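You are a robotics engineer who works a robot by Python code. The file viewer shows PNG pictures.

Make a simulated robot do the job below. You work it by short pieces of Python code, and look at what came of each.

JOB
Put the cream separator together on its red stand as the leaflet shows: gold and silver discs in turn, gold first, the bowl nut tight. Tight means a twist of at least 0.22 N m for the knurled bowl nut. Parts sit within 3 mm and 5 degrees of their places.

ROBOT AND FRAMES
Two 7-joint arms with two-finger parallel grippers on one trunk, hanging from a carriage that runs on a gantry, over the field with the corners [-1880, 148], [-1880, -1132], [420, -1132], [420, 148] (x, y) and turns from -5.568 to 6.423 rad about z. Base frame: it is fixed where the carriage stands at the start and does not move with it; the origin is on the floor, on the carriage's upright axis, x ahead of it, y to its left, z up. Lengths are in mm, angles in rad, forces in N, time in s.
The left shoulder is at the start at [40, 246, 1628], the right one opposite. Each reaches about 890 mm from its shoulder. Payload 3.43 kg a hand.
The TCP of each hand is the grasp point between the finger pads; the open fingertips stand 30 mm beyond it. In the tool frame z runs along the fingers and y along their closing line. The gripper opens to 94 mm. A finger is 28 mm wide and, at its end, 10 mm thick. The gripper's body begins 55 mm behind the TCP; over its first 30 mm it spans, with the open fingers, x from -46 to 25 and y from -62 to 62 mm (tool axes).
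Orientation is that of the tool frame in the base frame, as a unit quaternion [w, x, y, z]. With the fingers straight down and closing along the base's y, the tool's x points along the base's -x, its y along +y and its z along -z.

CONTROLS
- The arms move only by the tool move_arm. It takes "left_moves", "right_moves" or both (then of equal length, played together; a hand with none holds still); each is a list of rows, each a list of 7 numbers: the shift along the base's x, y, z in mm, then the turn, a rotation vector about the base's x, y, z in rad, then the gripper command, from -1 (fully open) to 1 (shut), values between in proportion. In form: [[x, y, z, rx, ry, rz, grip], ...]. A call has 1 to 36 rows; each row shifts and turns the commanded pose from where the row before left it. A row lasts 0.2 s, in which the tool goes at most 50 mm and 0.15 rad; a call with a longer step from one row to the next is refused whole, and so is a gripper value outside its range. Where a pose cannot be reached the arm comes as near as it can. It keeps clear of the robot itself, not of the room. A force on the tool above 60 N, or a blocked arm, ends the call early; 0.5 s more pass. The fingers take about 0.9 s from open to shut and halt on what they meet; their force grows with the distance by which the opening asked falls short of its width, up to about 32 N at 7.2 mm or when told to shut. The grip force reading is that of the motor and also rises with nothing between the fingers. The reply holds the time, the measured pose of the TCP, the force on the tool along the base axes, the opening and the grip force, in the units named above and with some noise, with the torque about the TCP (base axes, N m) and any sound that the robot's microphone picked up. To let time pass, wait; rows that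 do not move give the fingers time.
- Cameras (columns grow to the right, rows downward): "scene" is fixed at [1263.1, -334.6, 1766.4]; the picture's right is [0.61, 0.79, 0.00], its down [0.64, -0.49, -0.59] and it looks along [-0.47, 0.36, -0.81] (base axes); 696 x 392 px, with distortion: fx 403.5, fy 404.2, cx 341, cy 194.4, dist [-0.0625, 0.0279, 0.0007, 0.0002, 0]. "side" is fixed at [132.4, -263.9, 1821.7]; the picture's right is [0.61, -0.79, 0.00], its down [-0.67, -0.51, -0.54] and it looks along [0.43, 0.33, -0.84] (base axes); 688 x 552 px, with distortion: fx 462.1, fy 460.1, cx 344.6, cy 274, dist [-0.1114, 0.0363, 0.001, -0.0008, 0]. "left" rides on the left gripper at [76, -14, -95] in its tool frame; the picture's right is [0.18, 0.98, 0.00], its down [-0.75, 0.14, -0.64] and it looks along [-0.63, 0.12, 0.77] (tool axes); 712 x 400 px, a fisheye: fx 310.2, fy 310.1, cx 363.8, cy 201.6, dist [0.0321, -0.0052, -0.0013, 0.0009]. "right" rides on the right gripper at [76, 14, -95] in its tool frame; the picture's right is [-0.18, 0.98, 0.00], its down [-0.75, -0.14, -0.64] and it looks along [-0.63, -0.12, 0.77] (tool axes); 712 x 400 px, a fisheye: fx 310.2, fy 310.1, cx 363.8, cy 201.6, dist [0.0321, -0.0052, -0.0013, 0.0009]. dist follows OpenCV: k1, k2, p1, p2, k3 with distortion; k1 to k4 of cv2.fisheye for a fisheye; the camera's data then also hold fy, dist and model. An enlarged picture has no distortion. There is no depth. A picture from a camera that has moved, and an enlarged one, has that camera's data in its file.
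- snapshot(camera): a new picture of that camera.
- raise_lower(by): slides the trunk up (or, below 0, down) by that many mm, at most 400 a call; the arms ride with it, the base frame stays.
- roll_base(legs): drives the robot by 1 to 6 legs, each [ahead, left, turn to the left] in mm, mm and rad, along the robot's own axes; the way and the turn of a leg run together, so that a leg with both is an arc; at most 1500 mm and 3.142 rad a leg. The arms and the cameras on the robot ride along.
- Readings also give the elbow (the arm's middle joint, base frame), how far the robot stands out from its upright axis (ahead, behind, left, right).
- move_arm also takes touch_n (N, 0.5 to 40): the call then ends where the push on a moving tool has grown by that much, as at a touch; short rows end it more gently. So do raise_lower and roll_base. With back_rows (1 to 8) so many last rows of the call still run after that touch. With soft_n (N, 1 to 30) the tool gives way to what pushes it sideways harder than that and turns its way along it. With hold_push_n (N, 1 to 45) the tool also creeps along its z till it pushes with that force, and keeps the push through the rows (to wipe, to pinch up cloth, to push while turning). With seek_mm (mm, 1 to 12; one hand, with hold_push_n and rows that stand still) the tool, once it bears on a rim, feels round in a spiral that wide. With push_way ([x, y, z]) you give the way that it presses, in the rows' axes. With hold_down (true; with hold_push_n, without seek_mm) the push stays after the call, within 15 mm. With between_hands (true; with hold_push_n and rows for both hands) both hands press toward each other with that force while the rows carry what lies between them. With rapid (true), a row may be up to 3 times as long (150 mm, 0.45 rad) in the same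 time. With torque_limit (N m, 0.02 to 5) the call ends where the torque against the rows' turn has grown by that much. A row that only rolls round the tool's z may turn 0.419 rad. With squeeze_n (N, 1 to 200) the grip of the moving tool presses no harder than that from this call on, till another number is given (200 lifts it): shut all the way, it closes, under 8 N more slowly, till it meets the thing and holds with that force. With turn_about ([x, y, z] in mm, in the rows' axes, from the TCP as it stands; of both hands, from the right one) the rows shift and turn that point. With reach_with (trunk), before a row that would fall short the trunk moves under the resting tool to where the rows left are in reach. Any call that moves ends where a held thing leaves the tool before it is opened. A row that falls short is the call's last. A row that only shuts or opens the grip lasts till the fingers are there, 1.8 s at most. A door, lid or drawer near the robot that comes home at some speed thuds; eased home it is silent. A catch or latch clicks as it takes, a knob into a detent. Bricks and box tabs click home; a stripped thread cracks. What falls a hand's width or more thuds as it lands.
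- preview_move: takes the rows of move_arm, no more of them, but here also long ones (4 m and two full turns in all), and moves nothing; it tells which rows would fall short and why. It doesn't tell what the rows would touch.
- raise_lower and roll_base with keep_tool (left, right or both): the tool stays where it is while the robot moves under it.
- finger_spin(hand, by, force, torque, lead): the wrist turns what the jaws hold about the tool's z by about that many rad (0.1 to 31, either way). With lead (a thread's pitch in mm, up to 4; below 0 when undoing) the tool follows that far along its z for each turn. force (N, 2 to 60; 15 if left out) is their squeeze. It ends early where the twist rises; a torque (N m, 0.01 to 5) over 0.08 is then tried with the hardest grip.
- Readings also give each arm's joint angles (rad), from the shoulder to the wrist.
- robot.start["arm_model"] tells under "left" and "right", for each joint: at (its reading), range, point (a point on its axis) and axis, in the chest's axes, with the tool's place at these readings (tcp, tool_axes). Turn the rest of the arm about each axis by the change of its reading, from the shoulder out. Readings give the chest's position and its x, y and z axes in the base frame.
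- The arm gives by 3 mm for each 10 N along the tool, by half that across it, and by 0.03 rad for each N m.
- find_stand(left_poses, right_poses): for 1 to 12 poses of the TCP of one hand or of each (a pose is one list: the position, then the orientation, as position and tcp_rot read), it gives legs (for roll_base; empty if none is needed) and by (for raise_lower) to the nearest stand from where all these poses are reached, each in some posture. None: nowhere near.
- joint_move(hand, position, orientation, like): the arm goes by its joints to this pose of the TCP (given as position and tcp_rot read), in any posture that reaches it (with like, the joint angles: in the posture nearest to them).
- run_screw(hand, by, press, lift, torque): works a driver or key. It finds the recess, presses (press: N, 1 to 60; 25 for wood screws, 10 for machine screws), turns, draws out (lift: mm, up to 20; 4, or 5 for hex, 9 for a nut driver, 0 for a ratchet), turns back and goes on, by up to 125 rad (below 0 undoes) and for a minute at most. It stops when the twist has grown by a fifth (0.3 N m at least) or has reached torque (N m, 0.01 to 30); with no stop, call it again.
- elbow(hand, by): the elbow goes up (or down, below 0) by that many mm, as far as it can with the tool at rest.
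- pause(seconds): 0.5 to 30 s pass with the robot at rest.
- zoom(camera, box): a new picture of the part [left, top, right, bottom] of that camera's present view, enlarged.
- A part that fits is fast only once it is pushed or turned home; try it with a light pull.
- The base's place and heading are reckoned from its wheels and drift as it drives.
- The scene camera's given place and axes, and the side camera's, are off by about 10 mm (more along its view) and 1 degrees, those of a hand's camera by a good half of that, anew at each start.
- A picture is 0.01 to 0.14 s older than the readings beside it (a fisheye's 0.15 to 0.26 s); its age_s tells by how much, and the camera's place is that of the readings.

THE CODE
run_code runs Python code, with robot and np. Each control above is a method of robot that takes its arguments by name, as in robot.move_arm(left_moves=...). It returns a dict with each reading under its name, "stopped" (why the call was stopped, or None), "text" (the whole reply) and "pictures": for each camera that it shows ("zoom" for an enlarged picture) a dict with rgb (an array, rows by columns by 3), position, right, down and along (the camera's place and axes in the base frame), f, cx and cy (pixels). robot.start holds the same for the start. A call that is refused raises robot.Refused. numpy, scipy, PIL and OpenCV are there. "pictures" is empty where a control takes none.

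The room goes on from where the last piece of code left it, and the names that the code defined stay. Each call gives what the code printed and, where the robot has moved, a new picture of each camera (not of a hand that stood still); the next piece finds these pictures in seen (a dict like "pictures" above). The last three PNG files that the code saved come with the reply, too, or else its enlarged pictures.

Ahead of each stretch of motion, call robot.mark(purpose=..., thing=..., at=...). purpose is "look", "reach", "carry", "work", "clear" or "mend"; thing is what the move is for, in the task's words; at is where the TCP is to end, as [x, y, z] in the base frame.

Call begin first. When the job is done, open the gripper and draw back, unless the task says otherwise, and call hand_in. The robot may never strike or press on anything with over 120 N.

Request:
begin()

```text
The code runs in /workdir/runs/start0.
time: 0.0
left_position: [522.6, 296.6, 1081.0]
left_tcp_rot: [0.0, -0.001, 1.0, 0.001]
left_force: [0.0, -0.1, -0.6]
left_wrist_torque: [0.01, -0.01, 0.01]
left_gripper_width: 94.0
left_grasp_force: 0.0
left_joint angles: [0.283, 0.023, 0.087, 1.258, 0.098, -1.543, -0.188]
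left_elbow: [164.9, 260.7, 1314.9]
right_position: [518.9, -170.7, 1180.7]
right_tcp_rot: [0.0, 0.0, 1.0, -0.001]
right_force: [1.5, 0.3, 0.1]
right_wrist_torque: [-0.02, 0.03, 0.0]
right_gripper_width: 94.2
right_grasp_force: 0.0
right_joint angles: [0.284, -0.047, -0.147, 1.529, -0.012, -1.819, 0.166]
right_elbow: [160.4, -225.1, 1311.9]
trunk travel left (down, up): [-781.0, 0.0]
robot x, y, heading: [-0.7, -0.2, 0.001]
stands out: [568.0, 94.0, 359.0, 306.0]
chest position: [-0.7, -0.3, 1627.2]
chest axes: [[1.0, 0.0, 0.0], [0.0, 1.0, 0.0], [0.0, 0.0, 1.0]]
at 0 s; pictures: scene, right, left, side
```

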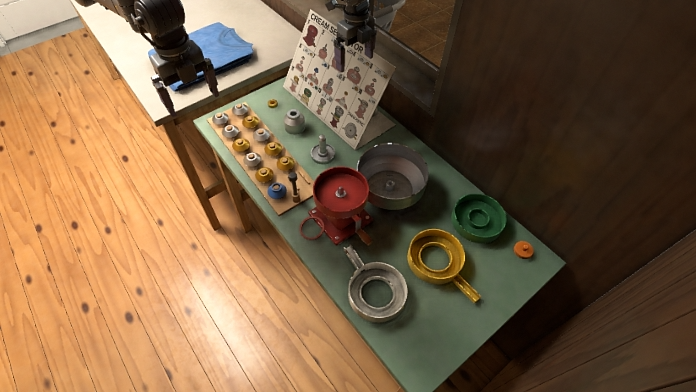

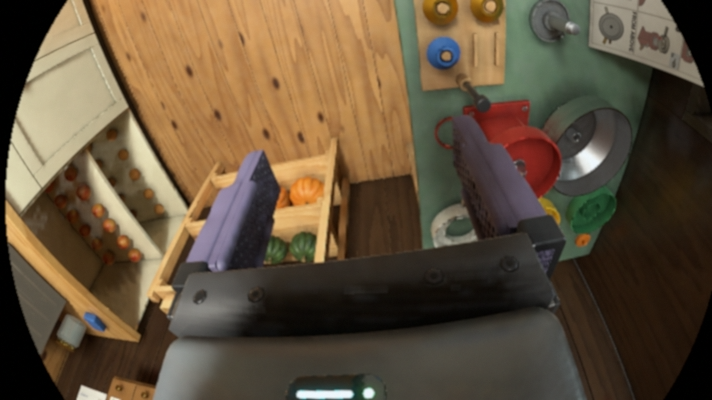

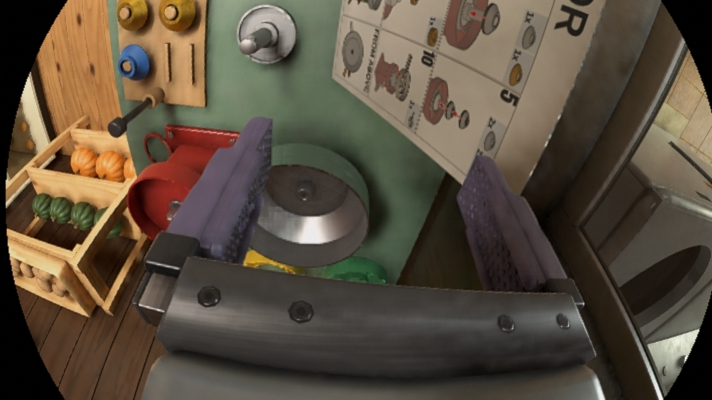

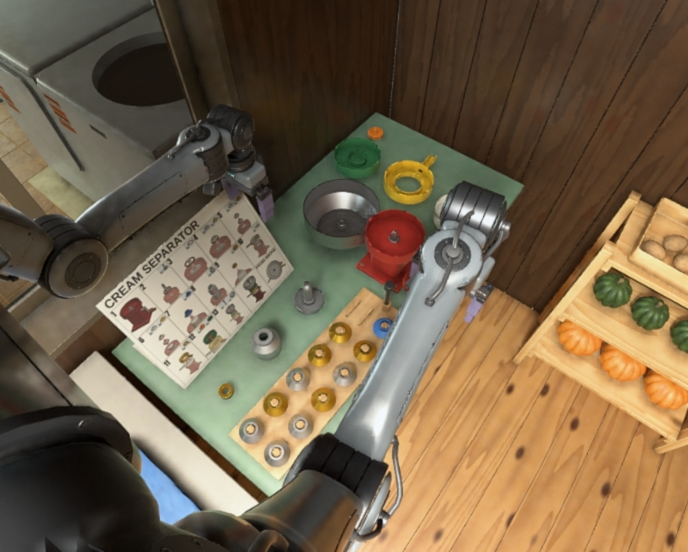

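```python
from PIL import Image
import cv2
print(robot.start.keys())
def save(p,name): Image.fromarray(p['rgb']).save(name)
z=robot.zoom(camera='side',box=[90,180,300,395]); p=z['pictures']['zoom']; print({k:(v if k!='rgb' else v.shape) for k,v in p.items()}); save(p,'a.png')
z=robot.zoom(camera='scene',box=[275,0,405,155]); p=z['pictures']['zoom']; save(p,'b.png'); print(p['rgb'].shape)
print(robot.start['arm_model'])
```

```text
dict_keys(['stopped', 'text', 'time', 'left_position', 'left_tcp_rot', 'left_force', 'left_wrist_torque', 'left_gripper_width', 'left_grasp_force', 'left_joint angles', 'left_elbow', 'right_position', 'right_tcp_rot', 'right_force', 'right_wrist_torque', 'right_gripper_width', 'right_grasp_force', 'right_joint angles', 'right_elbow', 'trunk travel left (down, up)', 'robot x, y, heading', 'stands out', 'chest position', 'chest axes', 'pictures', 'arm_model'])
{'position': array([ 132.4, -263.9, 1821.7]), 'right': array([ 0.6092, -0.793 ,  0.    ]), 'down': array([-0.6689, -0.5138, -0.5373]), 'along': array([ 0.4261,  0.3273, -0.8434]), 'f': 1129.4, 'cx': 721.5, 'cy': 239.6, 'age_s': 0.039, 'rgb': (548, 688, 3)}
(390, 696, 3)
{'left': {'at': [0.28362, 0.02269, 0.08744, 1.25873, 0.09844, -1.54305, -0.18867], 'range': [[-1.15192, 2.96706], [-0.40143, 2.56563], [-2.56563, 2.56563], [0.03491, 2.51327], [-1.46608, 1.46608], [-2.00713, 2.00713], [-3.00197, 3.00197]], 'point': [[40.0, 173.2, 0.0], [40.0, 246.2, 0.0], [68.4, 248.5, -97.5], [164.7, 256.6, -316.4], [445.6, 281.9, -355.5], [522.3, 296.6, -357.7], [522.3, 296.6, -412.7]], 'axis': [[0.0, -1.0, 0.0], [0.9601, 0.0, 0.2798], [-0.2797, -0.0227, 0.9598], [0.0901, -0.9959, 0.0027], [0.0273, 0.0052, 0.9996], [0.1875, -0.9823, 0.0], [0.0001, 0.0, 1.0]], 'slides': [False, False, False, False, False,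 False, False], 'tcp': [522.3, 296.6, -547.7], 'tool_axes': [[-1.0, 0.0, 0.0001], [0.0, 1.0, 0.0], [-0.0001, 0.0, -1.0]]}, 'right': {'at': [0.28519, -0.0466, -0.14678, 1.52978, -0.01239, -1.81846, 0.16598], 'range': [[-1.15192, 2.96706], [-0.40143, 2.56563], [-2.56563, 2.56563], [0.03491, 2.51327], [-1.46608, 1.46608], [-2.00713, 2.00713], [-3.00197, 3.00197]], 'point': [[40.0, -173.2, 0.0], [40.0, -246.2, 0.0], [68.6, -241.4, -97.4], [164.9, -225.8, -315.8], [443.6, -182.7, -276.7], [518.3, -170.2, -257.5], [518.3, -170.2, -312.5]], 'axis': [[0.0, -1.0, 0.0], [-0.9596, 0.0, -0.2814], [0.2811, 0.0466, -0.9586], [0.1533, -0.9882, -0.003], [0.2419, 0.0405, -0.9694], [0.1652, -0.9863, 0.0], [0.0001, 0.0, -1.0]], 'slides': [False, False, False, False, False, False, False], 'tcp': [518.4, -170.2, -447.5], 'tool_axes': [[-1.0, 0.0, -0.0001], [0.0, 1.0, 0.0], [0.0001, 0.0, -1.0]]}}
at 0 s; pictures: a.png, b.png
```

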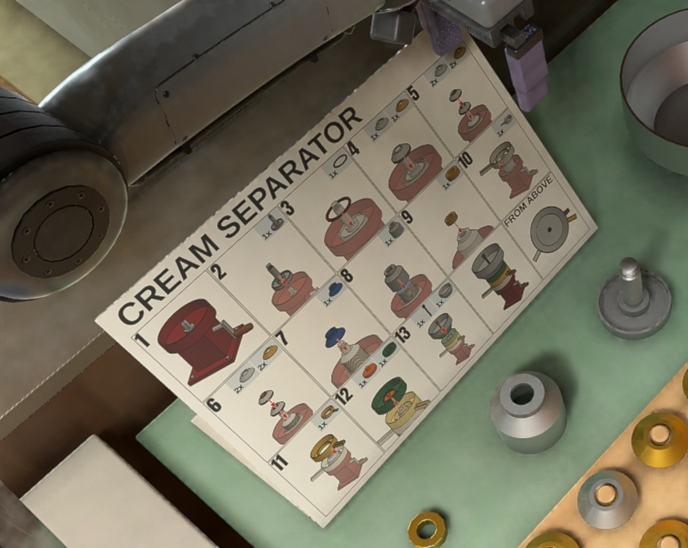

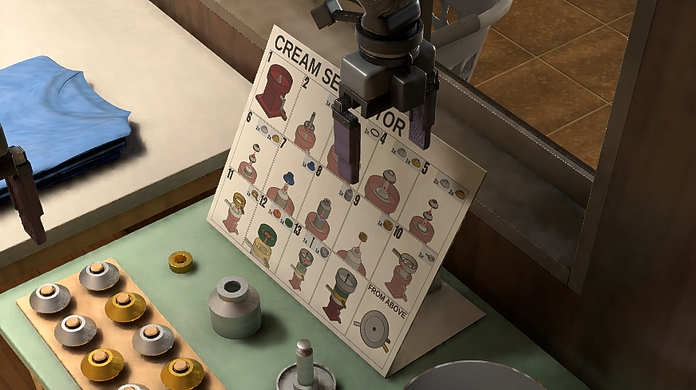

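```python
def zoom(cam,box,name=None):
    p=robot.zoom(camera=cam,box=list(box))['pictures']['zoom']
    if name: save(p,name)
    return p
def proj(p,P):
    d=np.atleast_2d(P)-np.array(p['position'])
    x=d@np.array(p['right']); y=d@np.array(p['down']); z=d@np.array(p['along'])
    a=x/z;b=y/z
    if 'dist' in p and p.get('dist') is not None:
        k=p['dist']; fy=p.get('fy',p['f'])
        if len(k)==4:
            r=np.hypot(x,y); th=np.arctan2(r,z); thd=th*(1+k[0]*th**2+k[1]*th**4+k[2]*th**6+k[3]*th**8)
            s=thd/np.maximum(r,1e-9); a=x*s;b=y*s
        else:
            r2=a*a+b*b; s=1+k[0]*r2+k[1]*r2**2+k[4]*r2**3
            a,b=a*s+2*k[2]*a*b+k[3]*(r2+2*a*a), b*s+k[2]*(r2+2*b*b)+2*k[3]*a*b
        return np.stack([p['cx']+p['f']*a,p['cy']+fy*b],-1)
    return np.stack([p['cx']+p['f']*a,p['cy']+p['f']*b],-1)
def ray(p,uv):
    u,v=uv
    if 'dist' in p and p.get('dist') is not None:
        K=np.array([[p['f'],0,p['cx']],[0,p.get('fy',p['f']),p['cy']],[0,0,1.]]); k=np.array(p['dist'],float)
        if len(k)==4:
            a=(u-p['cx'])/p['f']; b=(v-p['cy'])/p.get('fy',p['f']); thd=np.hypot(a,b); th=thd
            for _ in range(20): th=thd/(1+k[0]*th**2+k[1]*th**4+k[2]*th**6+k[3]*th**8)
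            s=np.sin(th)/max(thd,1e-9); d=np.array(p['right'])*a*s+np.array(p['down'])*b*s+np.array(p['along'])*np.cos(th)
            return np.array(p['position'],float),d/np.linalg.norm(d)
        a,b=cv2.undistortPoints(np.array([[[u,v]]],float),K,k)[0,0]
    else: a=(u-p['cx'])/p['f']; b=(v-p['cy'])/p['f']
    d=np.array(p['right'])*a+np.array(p['down'])*b+np.array(p['along'])
    return np.array(p['position'],float),d/np.linalg.norm(d)
def onz(p,uv,z):
    o,d=ray(p,uv); return o+d*(z-o[2])/d[2]
def tri(*obs):
    A=np.zeros((3,3));b=np.zeros(3);R=[]
    for p,uv in obs:
        o,d=ray(p,uv); M=np.eye(3)-np.outer(d,d); A+=M;b+=M@o;R.append((o,M))
    X=np.linalg.solve(A,b); return X,[round(float(np.linalg.norm(M@(X-o))),1) for o,M in R]
S0=robot.start['pictures']
for k,p in S0.items(): print(k,{a:b for a,b in p.items() if a!='rgb'})
z1=zoom('side',[90,250,205,342],'a.png')
z2=zoom('side',[170,188,285,280],'b.png')
z3=zoom('side',[140,300,255,392],'c.png')
z4=zoom('side',[190,240,305,332])
```

```text
scene {'position': array([1263.1, -334.6, 1766.4]), 'right': array([0.6071, 0.7946, 0.    ]), 'down': array([ 0.6424, -0.4908, -0.5886]), 'along': array([-0.4677,  0.3573, -0.8084]), 'f': 403.5, 'cx': 341.0, 'cy': 194.4, 'fy': 404.2, 'dist': array([-0.0625,  0.0279,  0.0007,  0.0002,  0.    ]), 'model': 'radial', 'age_s': 0.046}
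right {'position': array([ 442.4, -155.7, 1275.7]), 'right': array([ 0.1844,  0.9829, -0.0013]), 'down': array([ 0.7532, -0.1404,  0.6426]), 'along': array([ 0.6313, -0.1195, -0.7662]), 'f': 310.2, 'cx': 363.8, 'cy': 201.6, 'fy': 310.1, 'dist': array([ 0.0321, -0.0052, -0.0013,  0.0009]), 'model': 'fisheye', 'age_s': 0.212}
left {'position': array([ 445.9,  282.3, 1176.5]), 'right': array([-0.1837,  0.983 ,  0.001 ]), 'down': array([0.7542, 0.1402, 0.6415]), 'along': array([ 0.6305,  0.1186, -0.7672]), 'f': 310.2, 'cx': 363.8, 'cy': 201.6, 'fy': 310.1, 'dist': array([ 0.0321, -0.0052, -0.0013,  0.0009]), 'model': 'fisheye', 'age_s': 0.218}
side {'position': array([ 132.4, -263.9, 1821.7]), 'right': array([ 0.6092, -0.793 ,  0.    ]), 'down': array([-0.6689, -0.5138, -0.5373]), 'along': array([ 0.4261,  0.3273, -0.8434]), 'f': 462.1, 'cx': 344.6, 'cy': 274.0, 'fy': 460.1, 'dist': array([-0.1114,  0.0363,  0.001 , -0.0008,  0.    ]), 'model': 'radial', 'age_s': 0.039}
at 0 s; pictures: a.png, b.png, c.png
```

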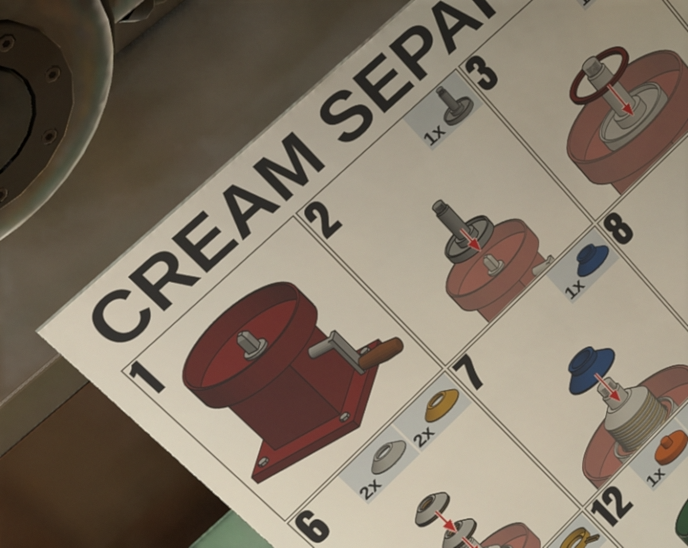

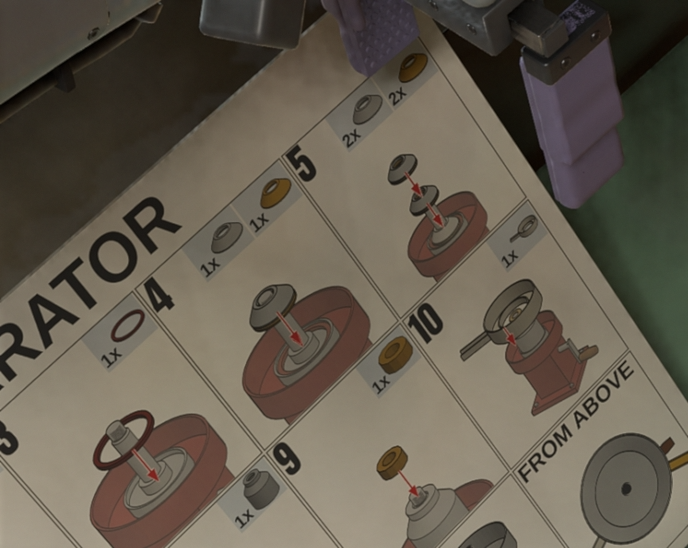

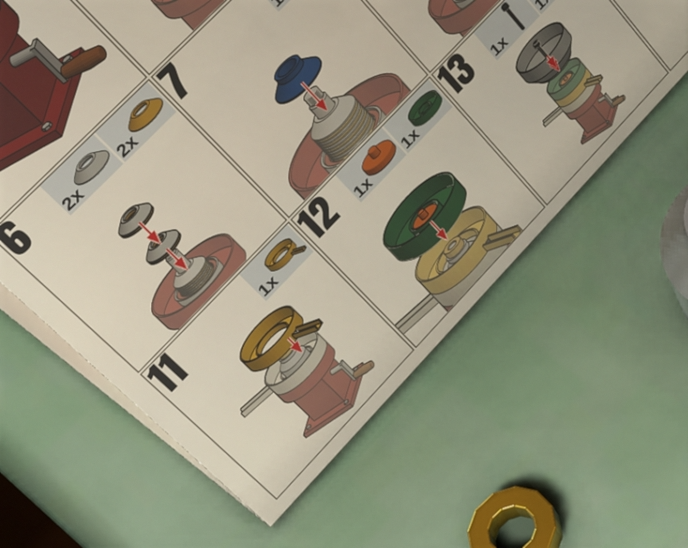

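```python
sc,sd=S0['scene'],S0['side']
zs=zoom('side',[90,180,300,395]); zc=zoom('scene',[275,0,405,155])
cs=[(95,321),(597,229),(326,526)]; cc=[(275,22),(385,377),(207,224)]
P=[]
for a,b in zip(cs,cc):
    X,e=tri((zs,a),(zc,b)); print(X,e); P.append(X)
TL,BR,BL=P
def sidepoint(uv):
    n=np.cross(BR-BL,TL-BL); o,d=ray(zs,uv); return o+d*((BL-o)@n)/(d@n)
TL,BR,BL=[sidepoint(c) for c in cs]
def rect(p,u0,u1,v0,v1,scale=4):
    ex=(BR-BL); ey=(BL-TL); W=int(np.linalg.norm(ex)*(u1-u0)*scale); H=int(np.linalg.norm(ey)*(v1-v0)*scale)
    U,V=np.meshgrid(np.linspace(u0,u1,W),np.linspace(v0,v1,H))
    X=TL+U[...,None]*ex+V[...,None]*ey
    uv=proj(p,X.reshape(-1,3)).reshape(H,W,2).astype(np.float32)
    return cv2.remap(p['rgb'],uv[...,0],uv[...,1],cv2.INTER_CUBIC), (uv[...,0]>1)&(uv[...,0]<p['rgb'].shape[1]-2)&(uv[...,1]>1)&(uv[...,1]<p['rgb'].shape[0]-2)
im,_=rect(zs,0,1,0,1,5)
for z in (z1,z2,z3,z4):
    a,m=rect(z,0,1,0,1,5); im[m]=a[m]
print(im.shape)
Image.fromarray(im).save('a.png')
H,W=im.shape[:2]
Image.fromarray(im[int(H*.65):,:int(W*.6)]).resize((int(W*.6*1.5),int(H*.35*1.5))).save('b.png')
Image.fromarray(im[int(H*.38):,int(W*.55):]).resize((int(W*.45*1.5),int(H*.62*1.5))).save('c.png')
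```

```text
[ 167.32609352  375.10048125 1047.90786358] [1.2, 1.2]
[581.42082331 248.1767745  788.04874507] [4.7, 4.7]
[177.3058955  229.15182718 789.78967573] [6.3, 6.3]
(1451, 2017, 3)
at 0 s; pictures: b.png, c.png
```

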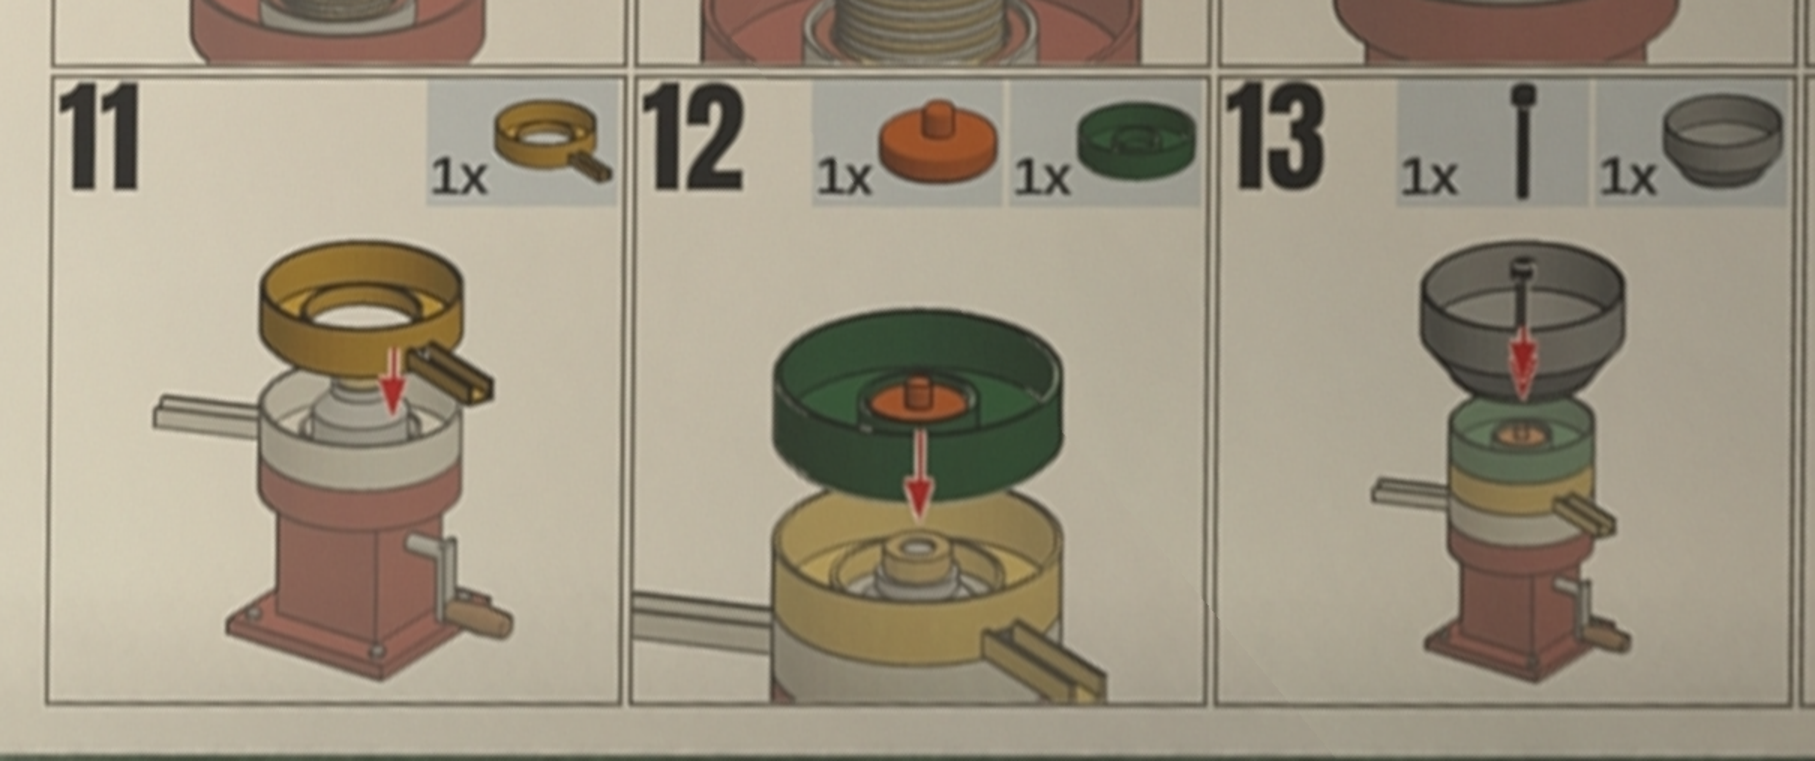

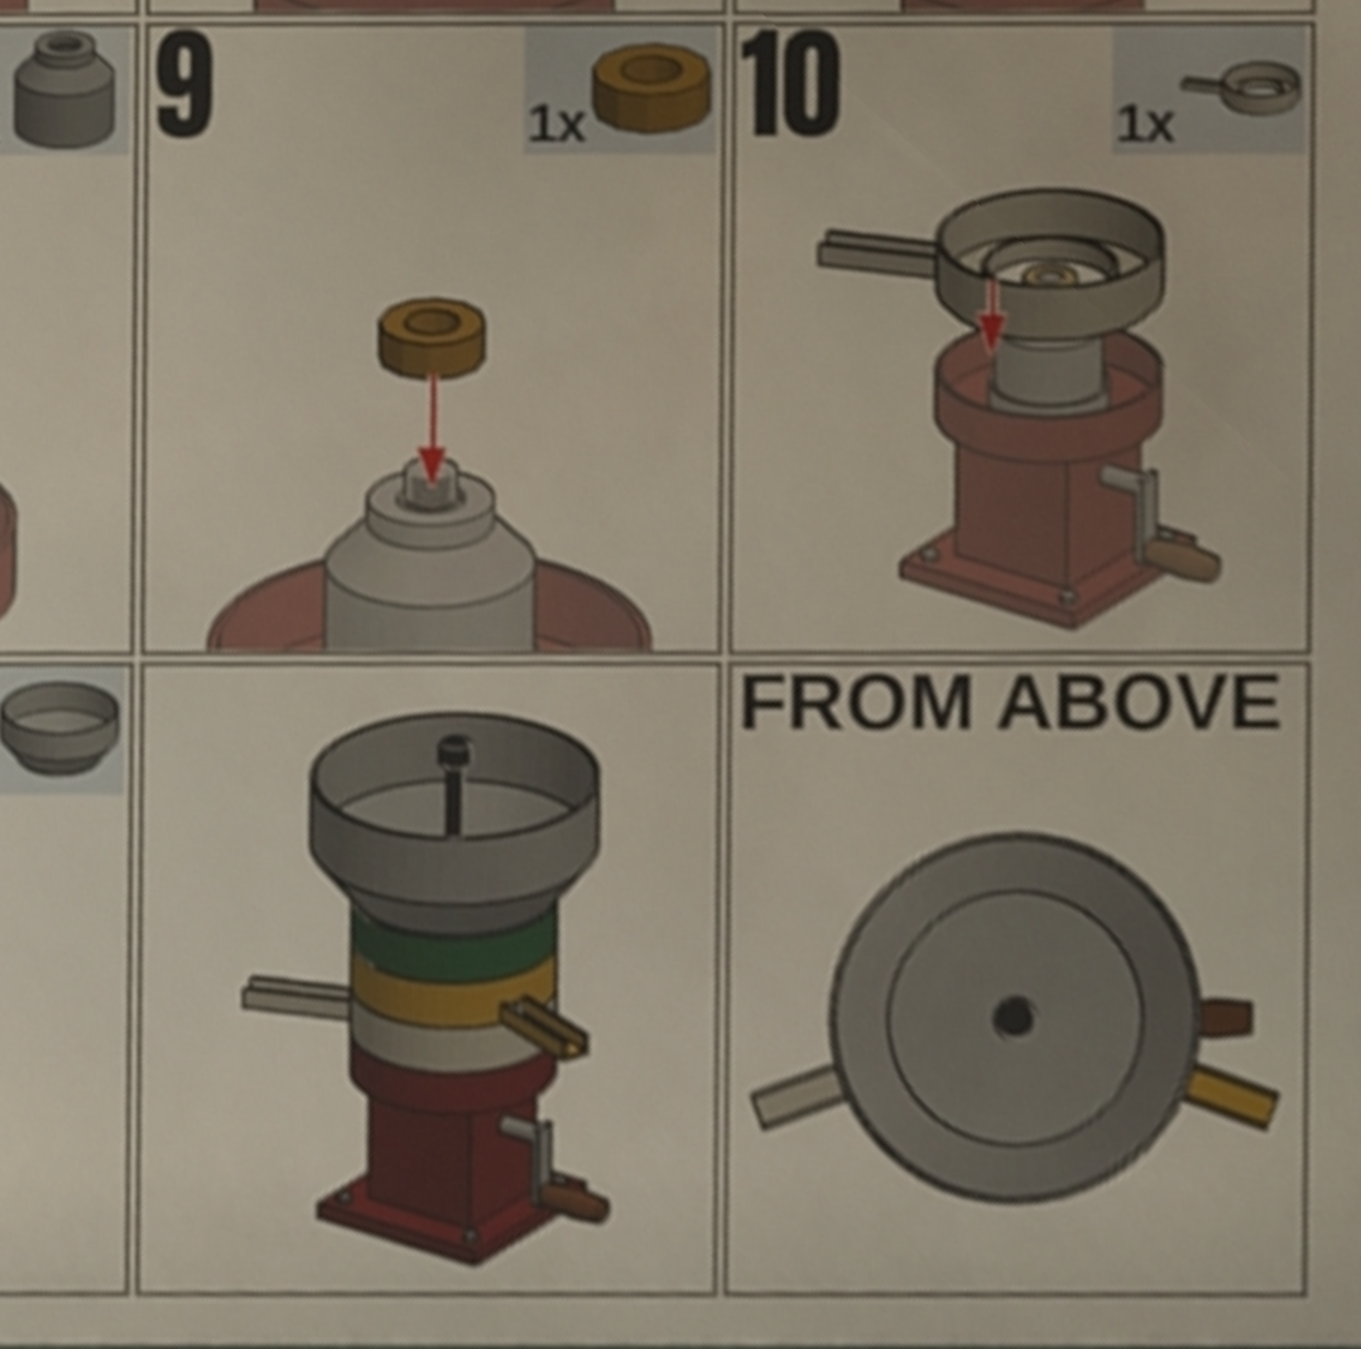

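```python
Image.fromarray(im[int(H*.1):int(H*.7),:int(W*.6)]).save('a.png')
Image.fromarray(im[int(H*.1):int(H*.7),int(W*.4):]).save('b.png')
Image.fromarray(im[int(H*.68):,int(W*.78):]).resize((int(W*.22*2.5),int(H*.32*2.5)),Image.LANCZOS).save('c.png')
```

```text
at 0 s; pictures: a.png, b.png, c.png
```

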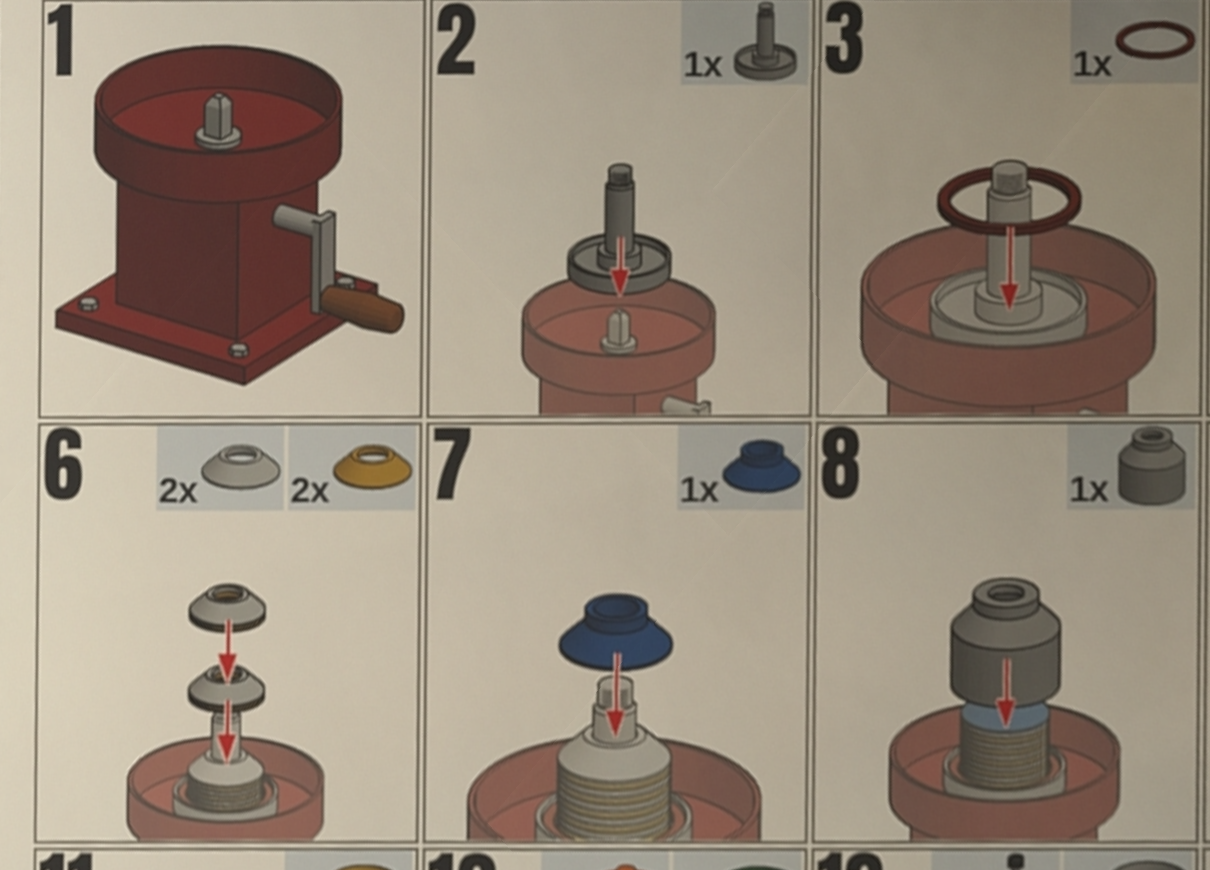

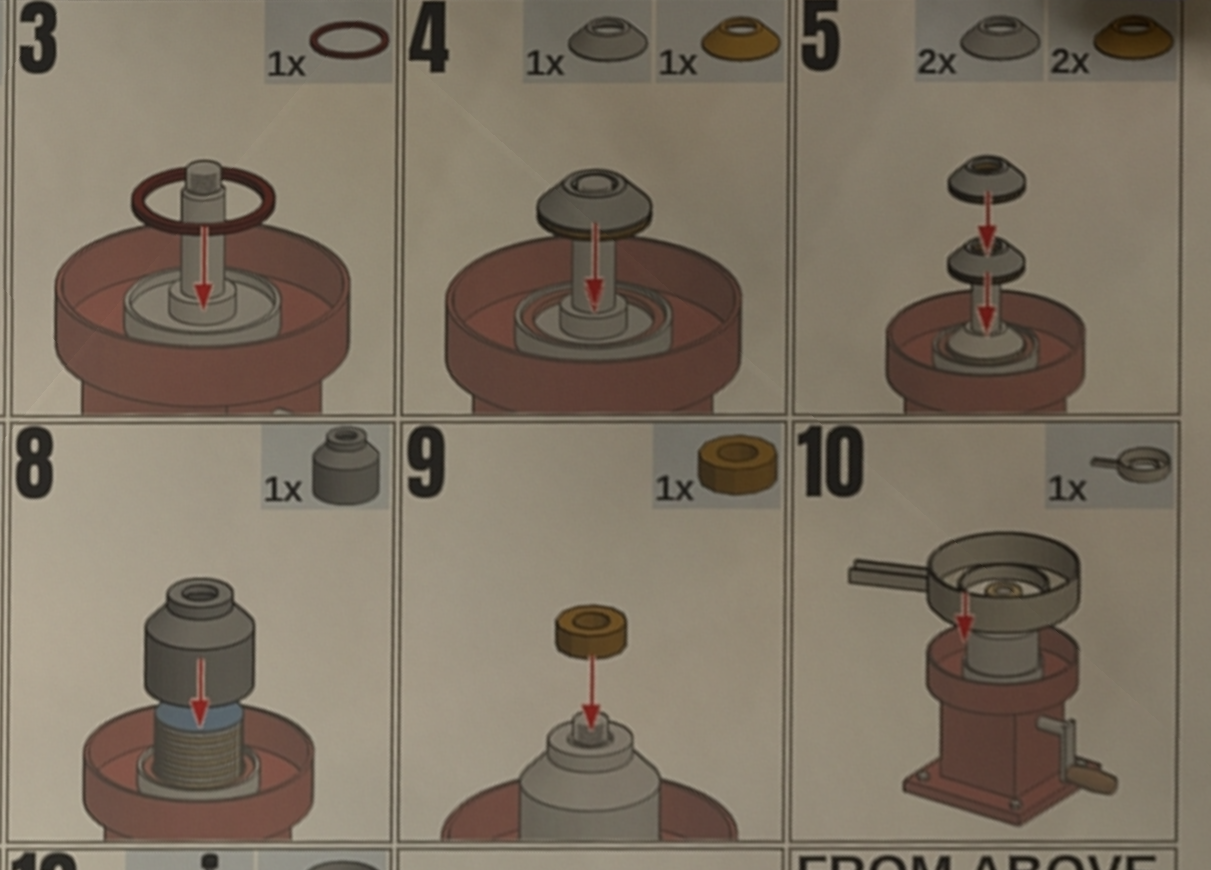

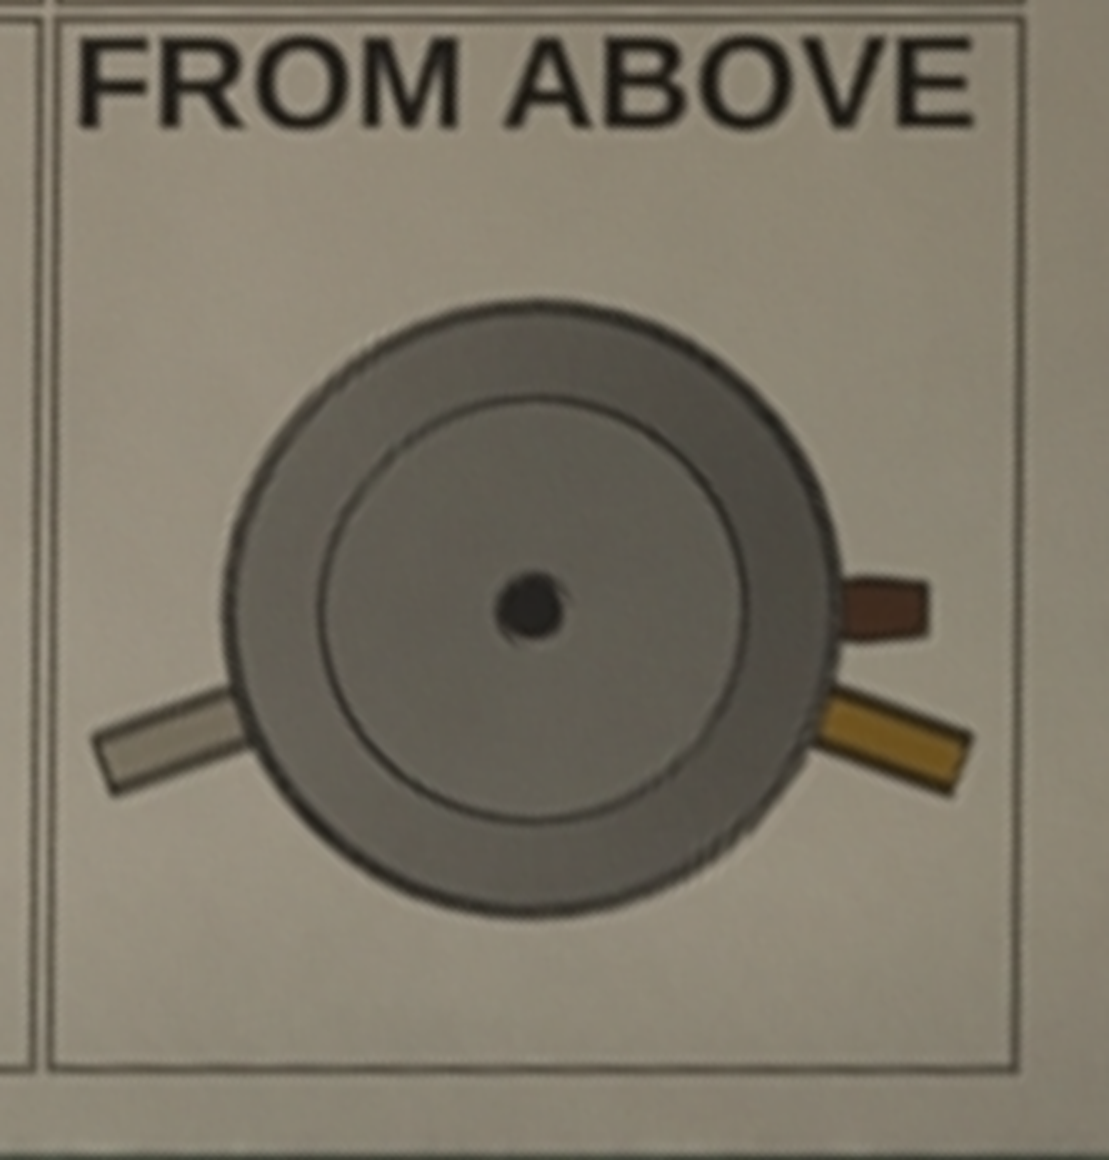

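```python
zA=zoom('scene',[275,155,391,250],'a.png')
zB=zoom('scene',[200,92,345,205],'b.png')
zC=zoom('side',[320,195,435,310],'c.png')
```

```text
at 0 s; pictures: a.png, b.png, c.png
```

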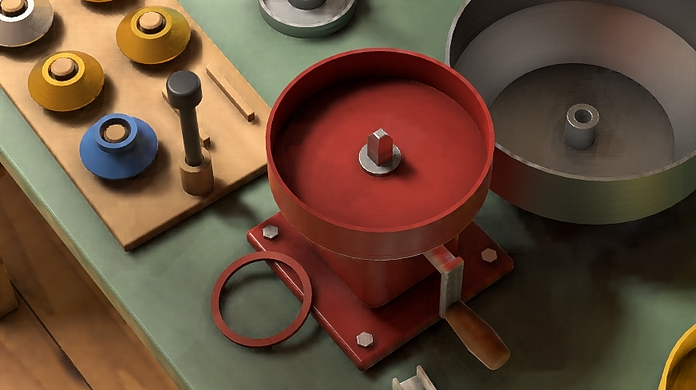

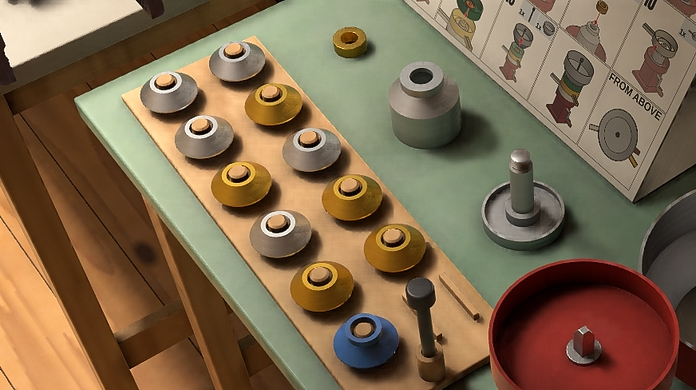

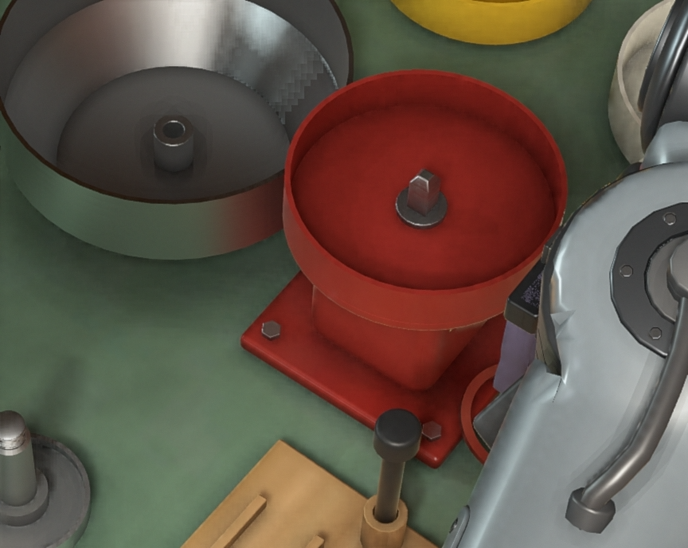

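```python
zD=zoom('scene',[335,220,490,330],'a.png')
zE=zoom('side',[300,115,450,250],'b.png')
zF=zoom('side',[215,270,400,480],'c.png')
```

```text
at 0 s; pictures: a.png, b.png, c.png
```

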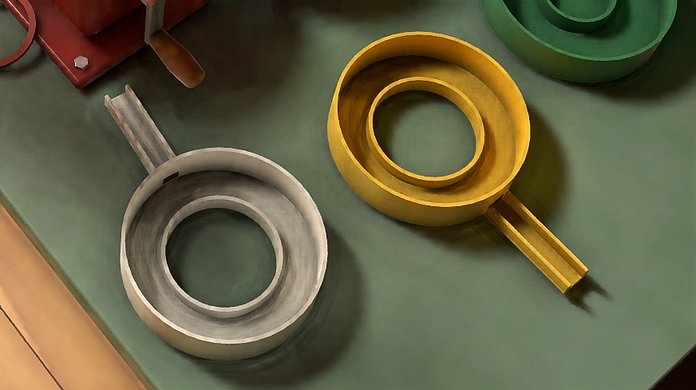

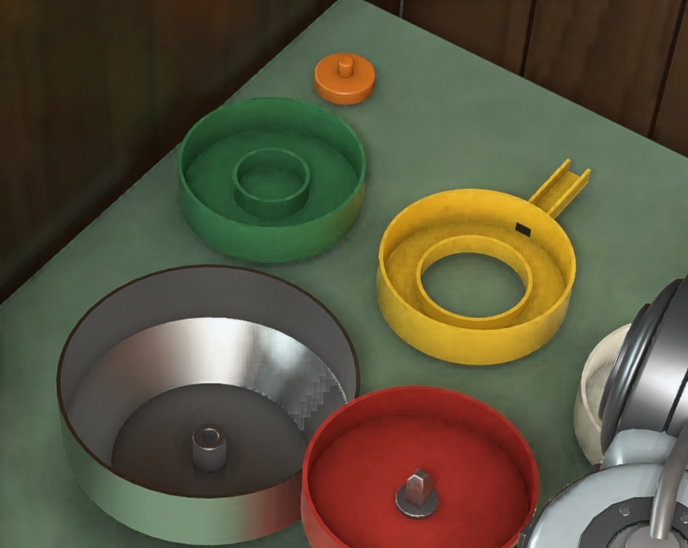

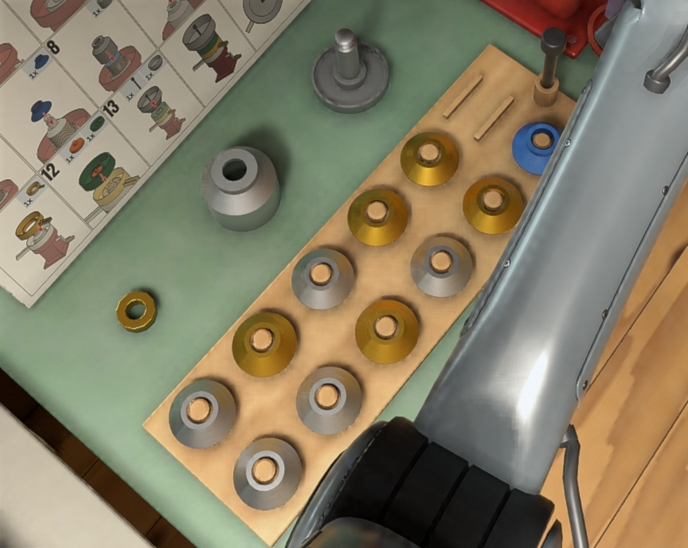

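```python
np.set_printoptions(precision=1,suppress=True)
for n,a,b in [('spindle',(zA,(380,131)),(zC,(424,174))),('boltL',(zA,(270,231)),(zC,(432,429))),('tanknoz',(zA,(583,115)),(zC,(174,130))),('plugtop',(zA,(183,82)),(zC,(397,428))),
  ('tube',(zB,(520,155)),(zF,(345,36))),('hood',(zB,(421,76)),(zF,(234,168))),('nut',(zB,(349,37)),(zF,(135,310))),('peg',(zB,(234,49)),(zF,(199,408))),('peg2',(zB,(164,79)),(zF,(264,469))),('peg5',(zB,(393,235)),(zF,(429,152))),('blue',(zB,(364,328)),(zF,(542,140))),
  ('boardc',(zB,(255,36)),(zF,(144,425))),('gold tip',(zD,(588,268)),(zE,(569,160)))]:
    print(n,*tri(a,b))
zG=zoom('scene',[290,205,350,250],'a.png')
zH=zoom('right',[410,70,570,210],'b.png')
zI=zoom('left',[90,70,250,250],'c.png')
```

```text
spindle [756.8  56.6 926.2] [5.3, 5.3]
boltL [703.2   0.3 798.2] [5.5, 5.5]
tanknoz [769.6 231.5 818.3] [4.7, 4.7]
plugtop [632.6 -14.1 906.6] [5.3, 5.3]
tube [533.2 154.4 870.5] [4.8, 4.8]
hood [373.1 152.  850.4] [5.8, 5.8]
nut [230.6 149.9 800.9] [4.9, 4.9]
peg [201.9  37.1 825.4] [5.8, 5.8]
peg2 [199.1 -38.8 825.5] [6.4, 6.4]
peg5 [504.7  31.3 820.9] [5.1, 5.1]
blue [579.6 -46.2 821.7] [5.1, 5.1]
boardc [165.4  74.3 796.7] [4.7, 4.7]
gold tip [1171.   182.4  807.5] [4.7, 4.7]
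at 0 s; pictures: a.png, b.png, c.png
```

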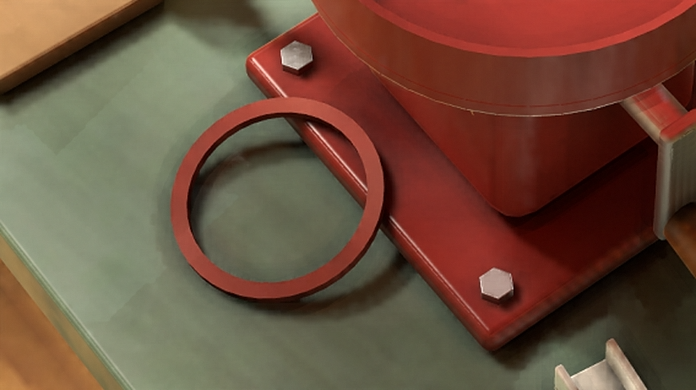

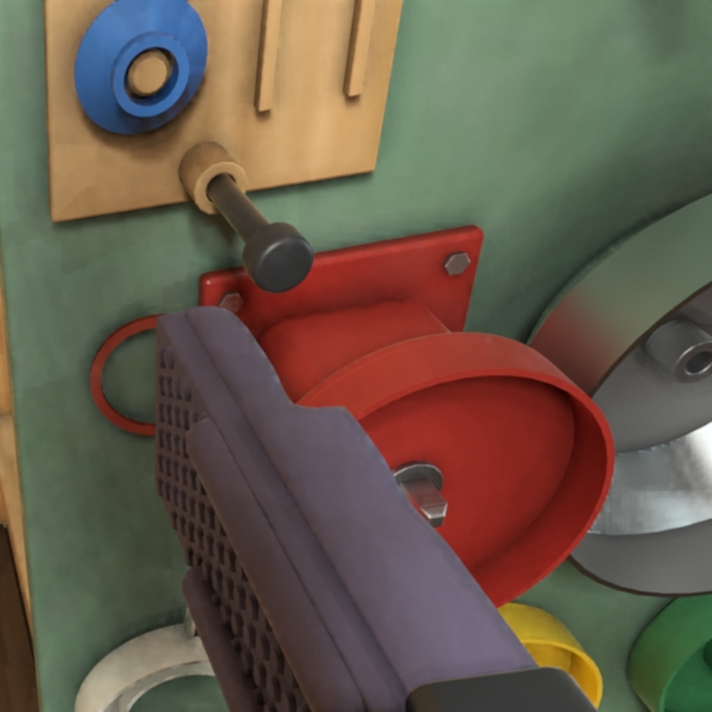

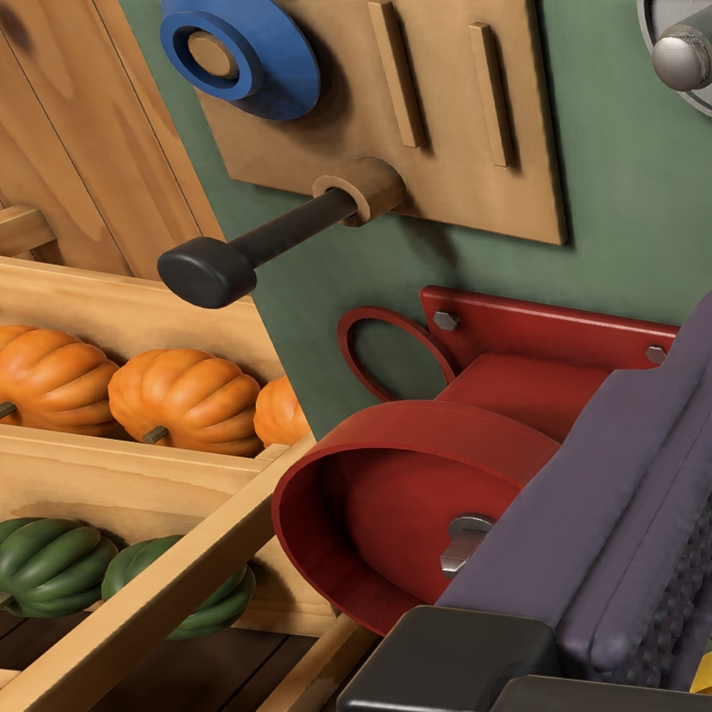

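```python
np.set_printoptions(precision=4,suppress=True)
for i in range(4):
    r=robot.zoom(camera='right',box=[410,70,570,210]); p=r['pictures']['zoom']
    print(r.keys() if i==0 else '', p['position'],p['right'],p['along'],p['f'],p['cx'],p['cy'], r.get('right_position'), r.get('right_tcp_rot'))
print(r['text'])
r=robot.snapshot(camera='right'); print(r['text']); print({a:b for a,b in r['pictures']['right'].items() if a!='rgb'})
for P in ([[1180,350,790],[1060,190,800],[1050,340,800]]):
    print(proj(sc,P))
for n,uv in [('float',(524,247)),('green',(480,217)),('gold',(436,255)),('white',(378,291))]:
    print(n,onz(sc,uv,805))
import time
```

```text
dict_keys(['stopped', 'text', '3.40 times; it has an f, cx and cy of its own', 'pictures']) [ 442.4 -155.7 1275.7] [ 0.1844  0.9829 -0.0013] [ 0.6313 -0.1195 -0.7662] 1053.3 -158.3 617.0 None None
 [ 442.4 -155.7 1275.7] [ 0.1844  0.9829 -0.0013] [ 0.6313 -0.1195 -0.7662] 1053.3 -158.3 617.0 None None
 [ 442.4 -155.7 1275.7] [ 0.1844  0.9829 -0.0013] [ 0.6313 -0.1195 -0.7662] 1053.3 -158.3 617.0 None None
 [ 442.4 -155.7 1275.7] [ 0.1844  0.9829 -0.0013] [ 0.6313 -0.1195 -0.7662] 1053.3 -158.3 617.0 None None
3.40 times; it has an f, cx and cy of its own
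taken
{'position': array([ 442.4, -155.7, 1275.7]), 'right': array([ 0.1844,  0.9829, -0.0013]), 'down': array([ 0.7532, -0.1404,  0.6426]), 'along': array([ 0.6313, -0.1195, -0.7662]), 'f': 310.2, 'cx': 363.8, 'cy': 201.6, 'fy': 310.1, 'dist': array([ 0.0321, -0.0052, -0.0013,  0.0009]), 'model': 'fisheye', 'age_s': 0.212}
[[524.2267 263.3828]]
[[451.706  262.7582]]
[[486.1102 230.4797]]
float [1149.8272  379.0537  805.    ]
green [1010.6448  357.0243  805.    ]
gold [1019.3417  170.5513  805.    ]
white [1002.1059  -17.9824  805.    ]
at 0 s; pictures: 020_zoom.png, 021_zoom.png, 022_zoom.png
```

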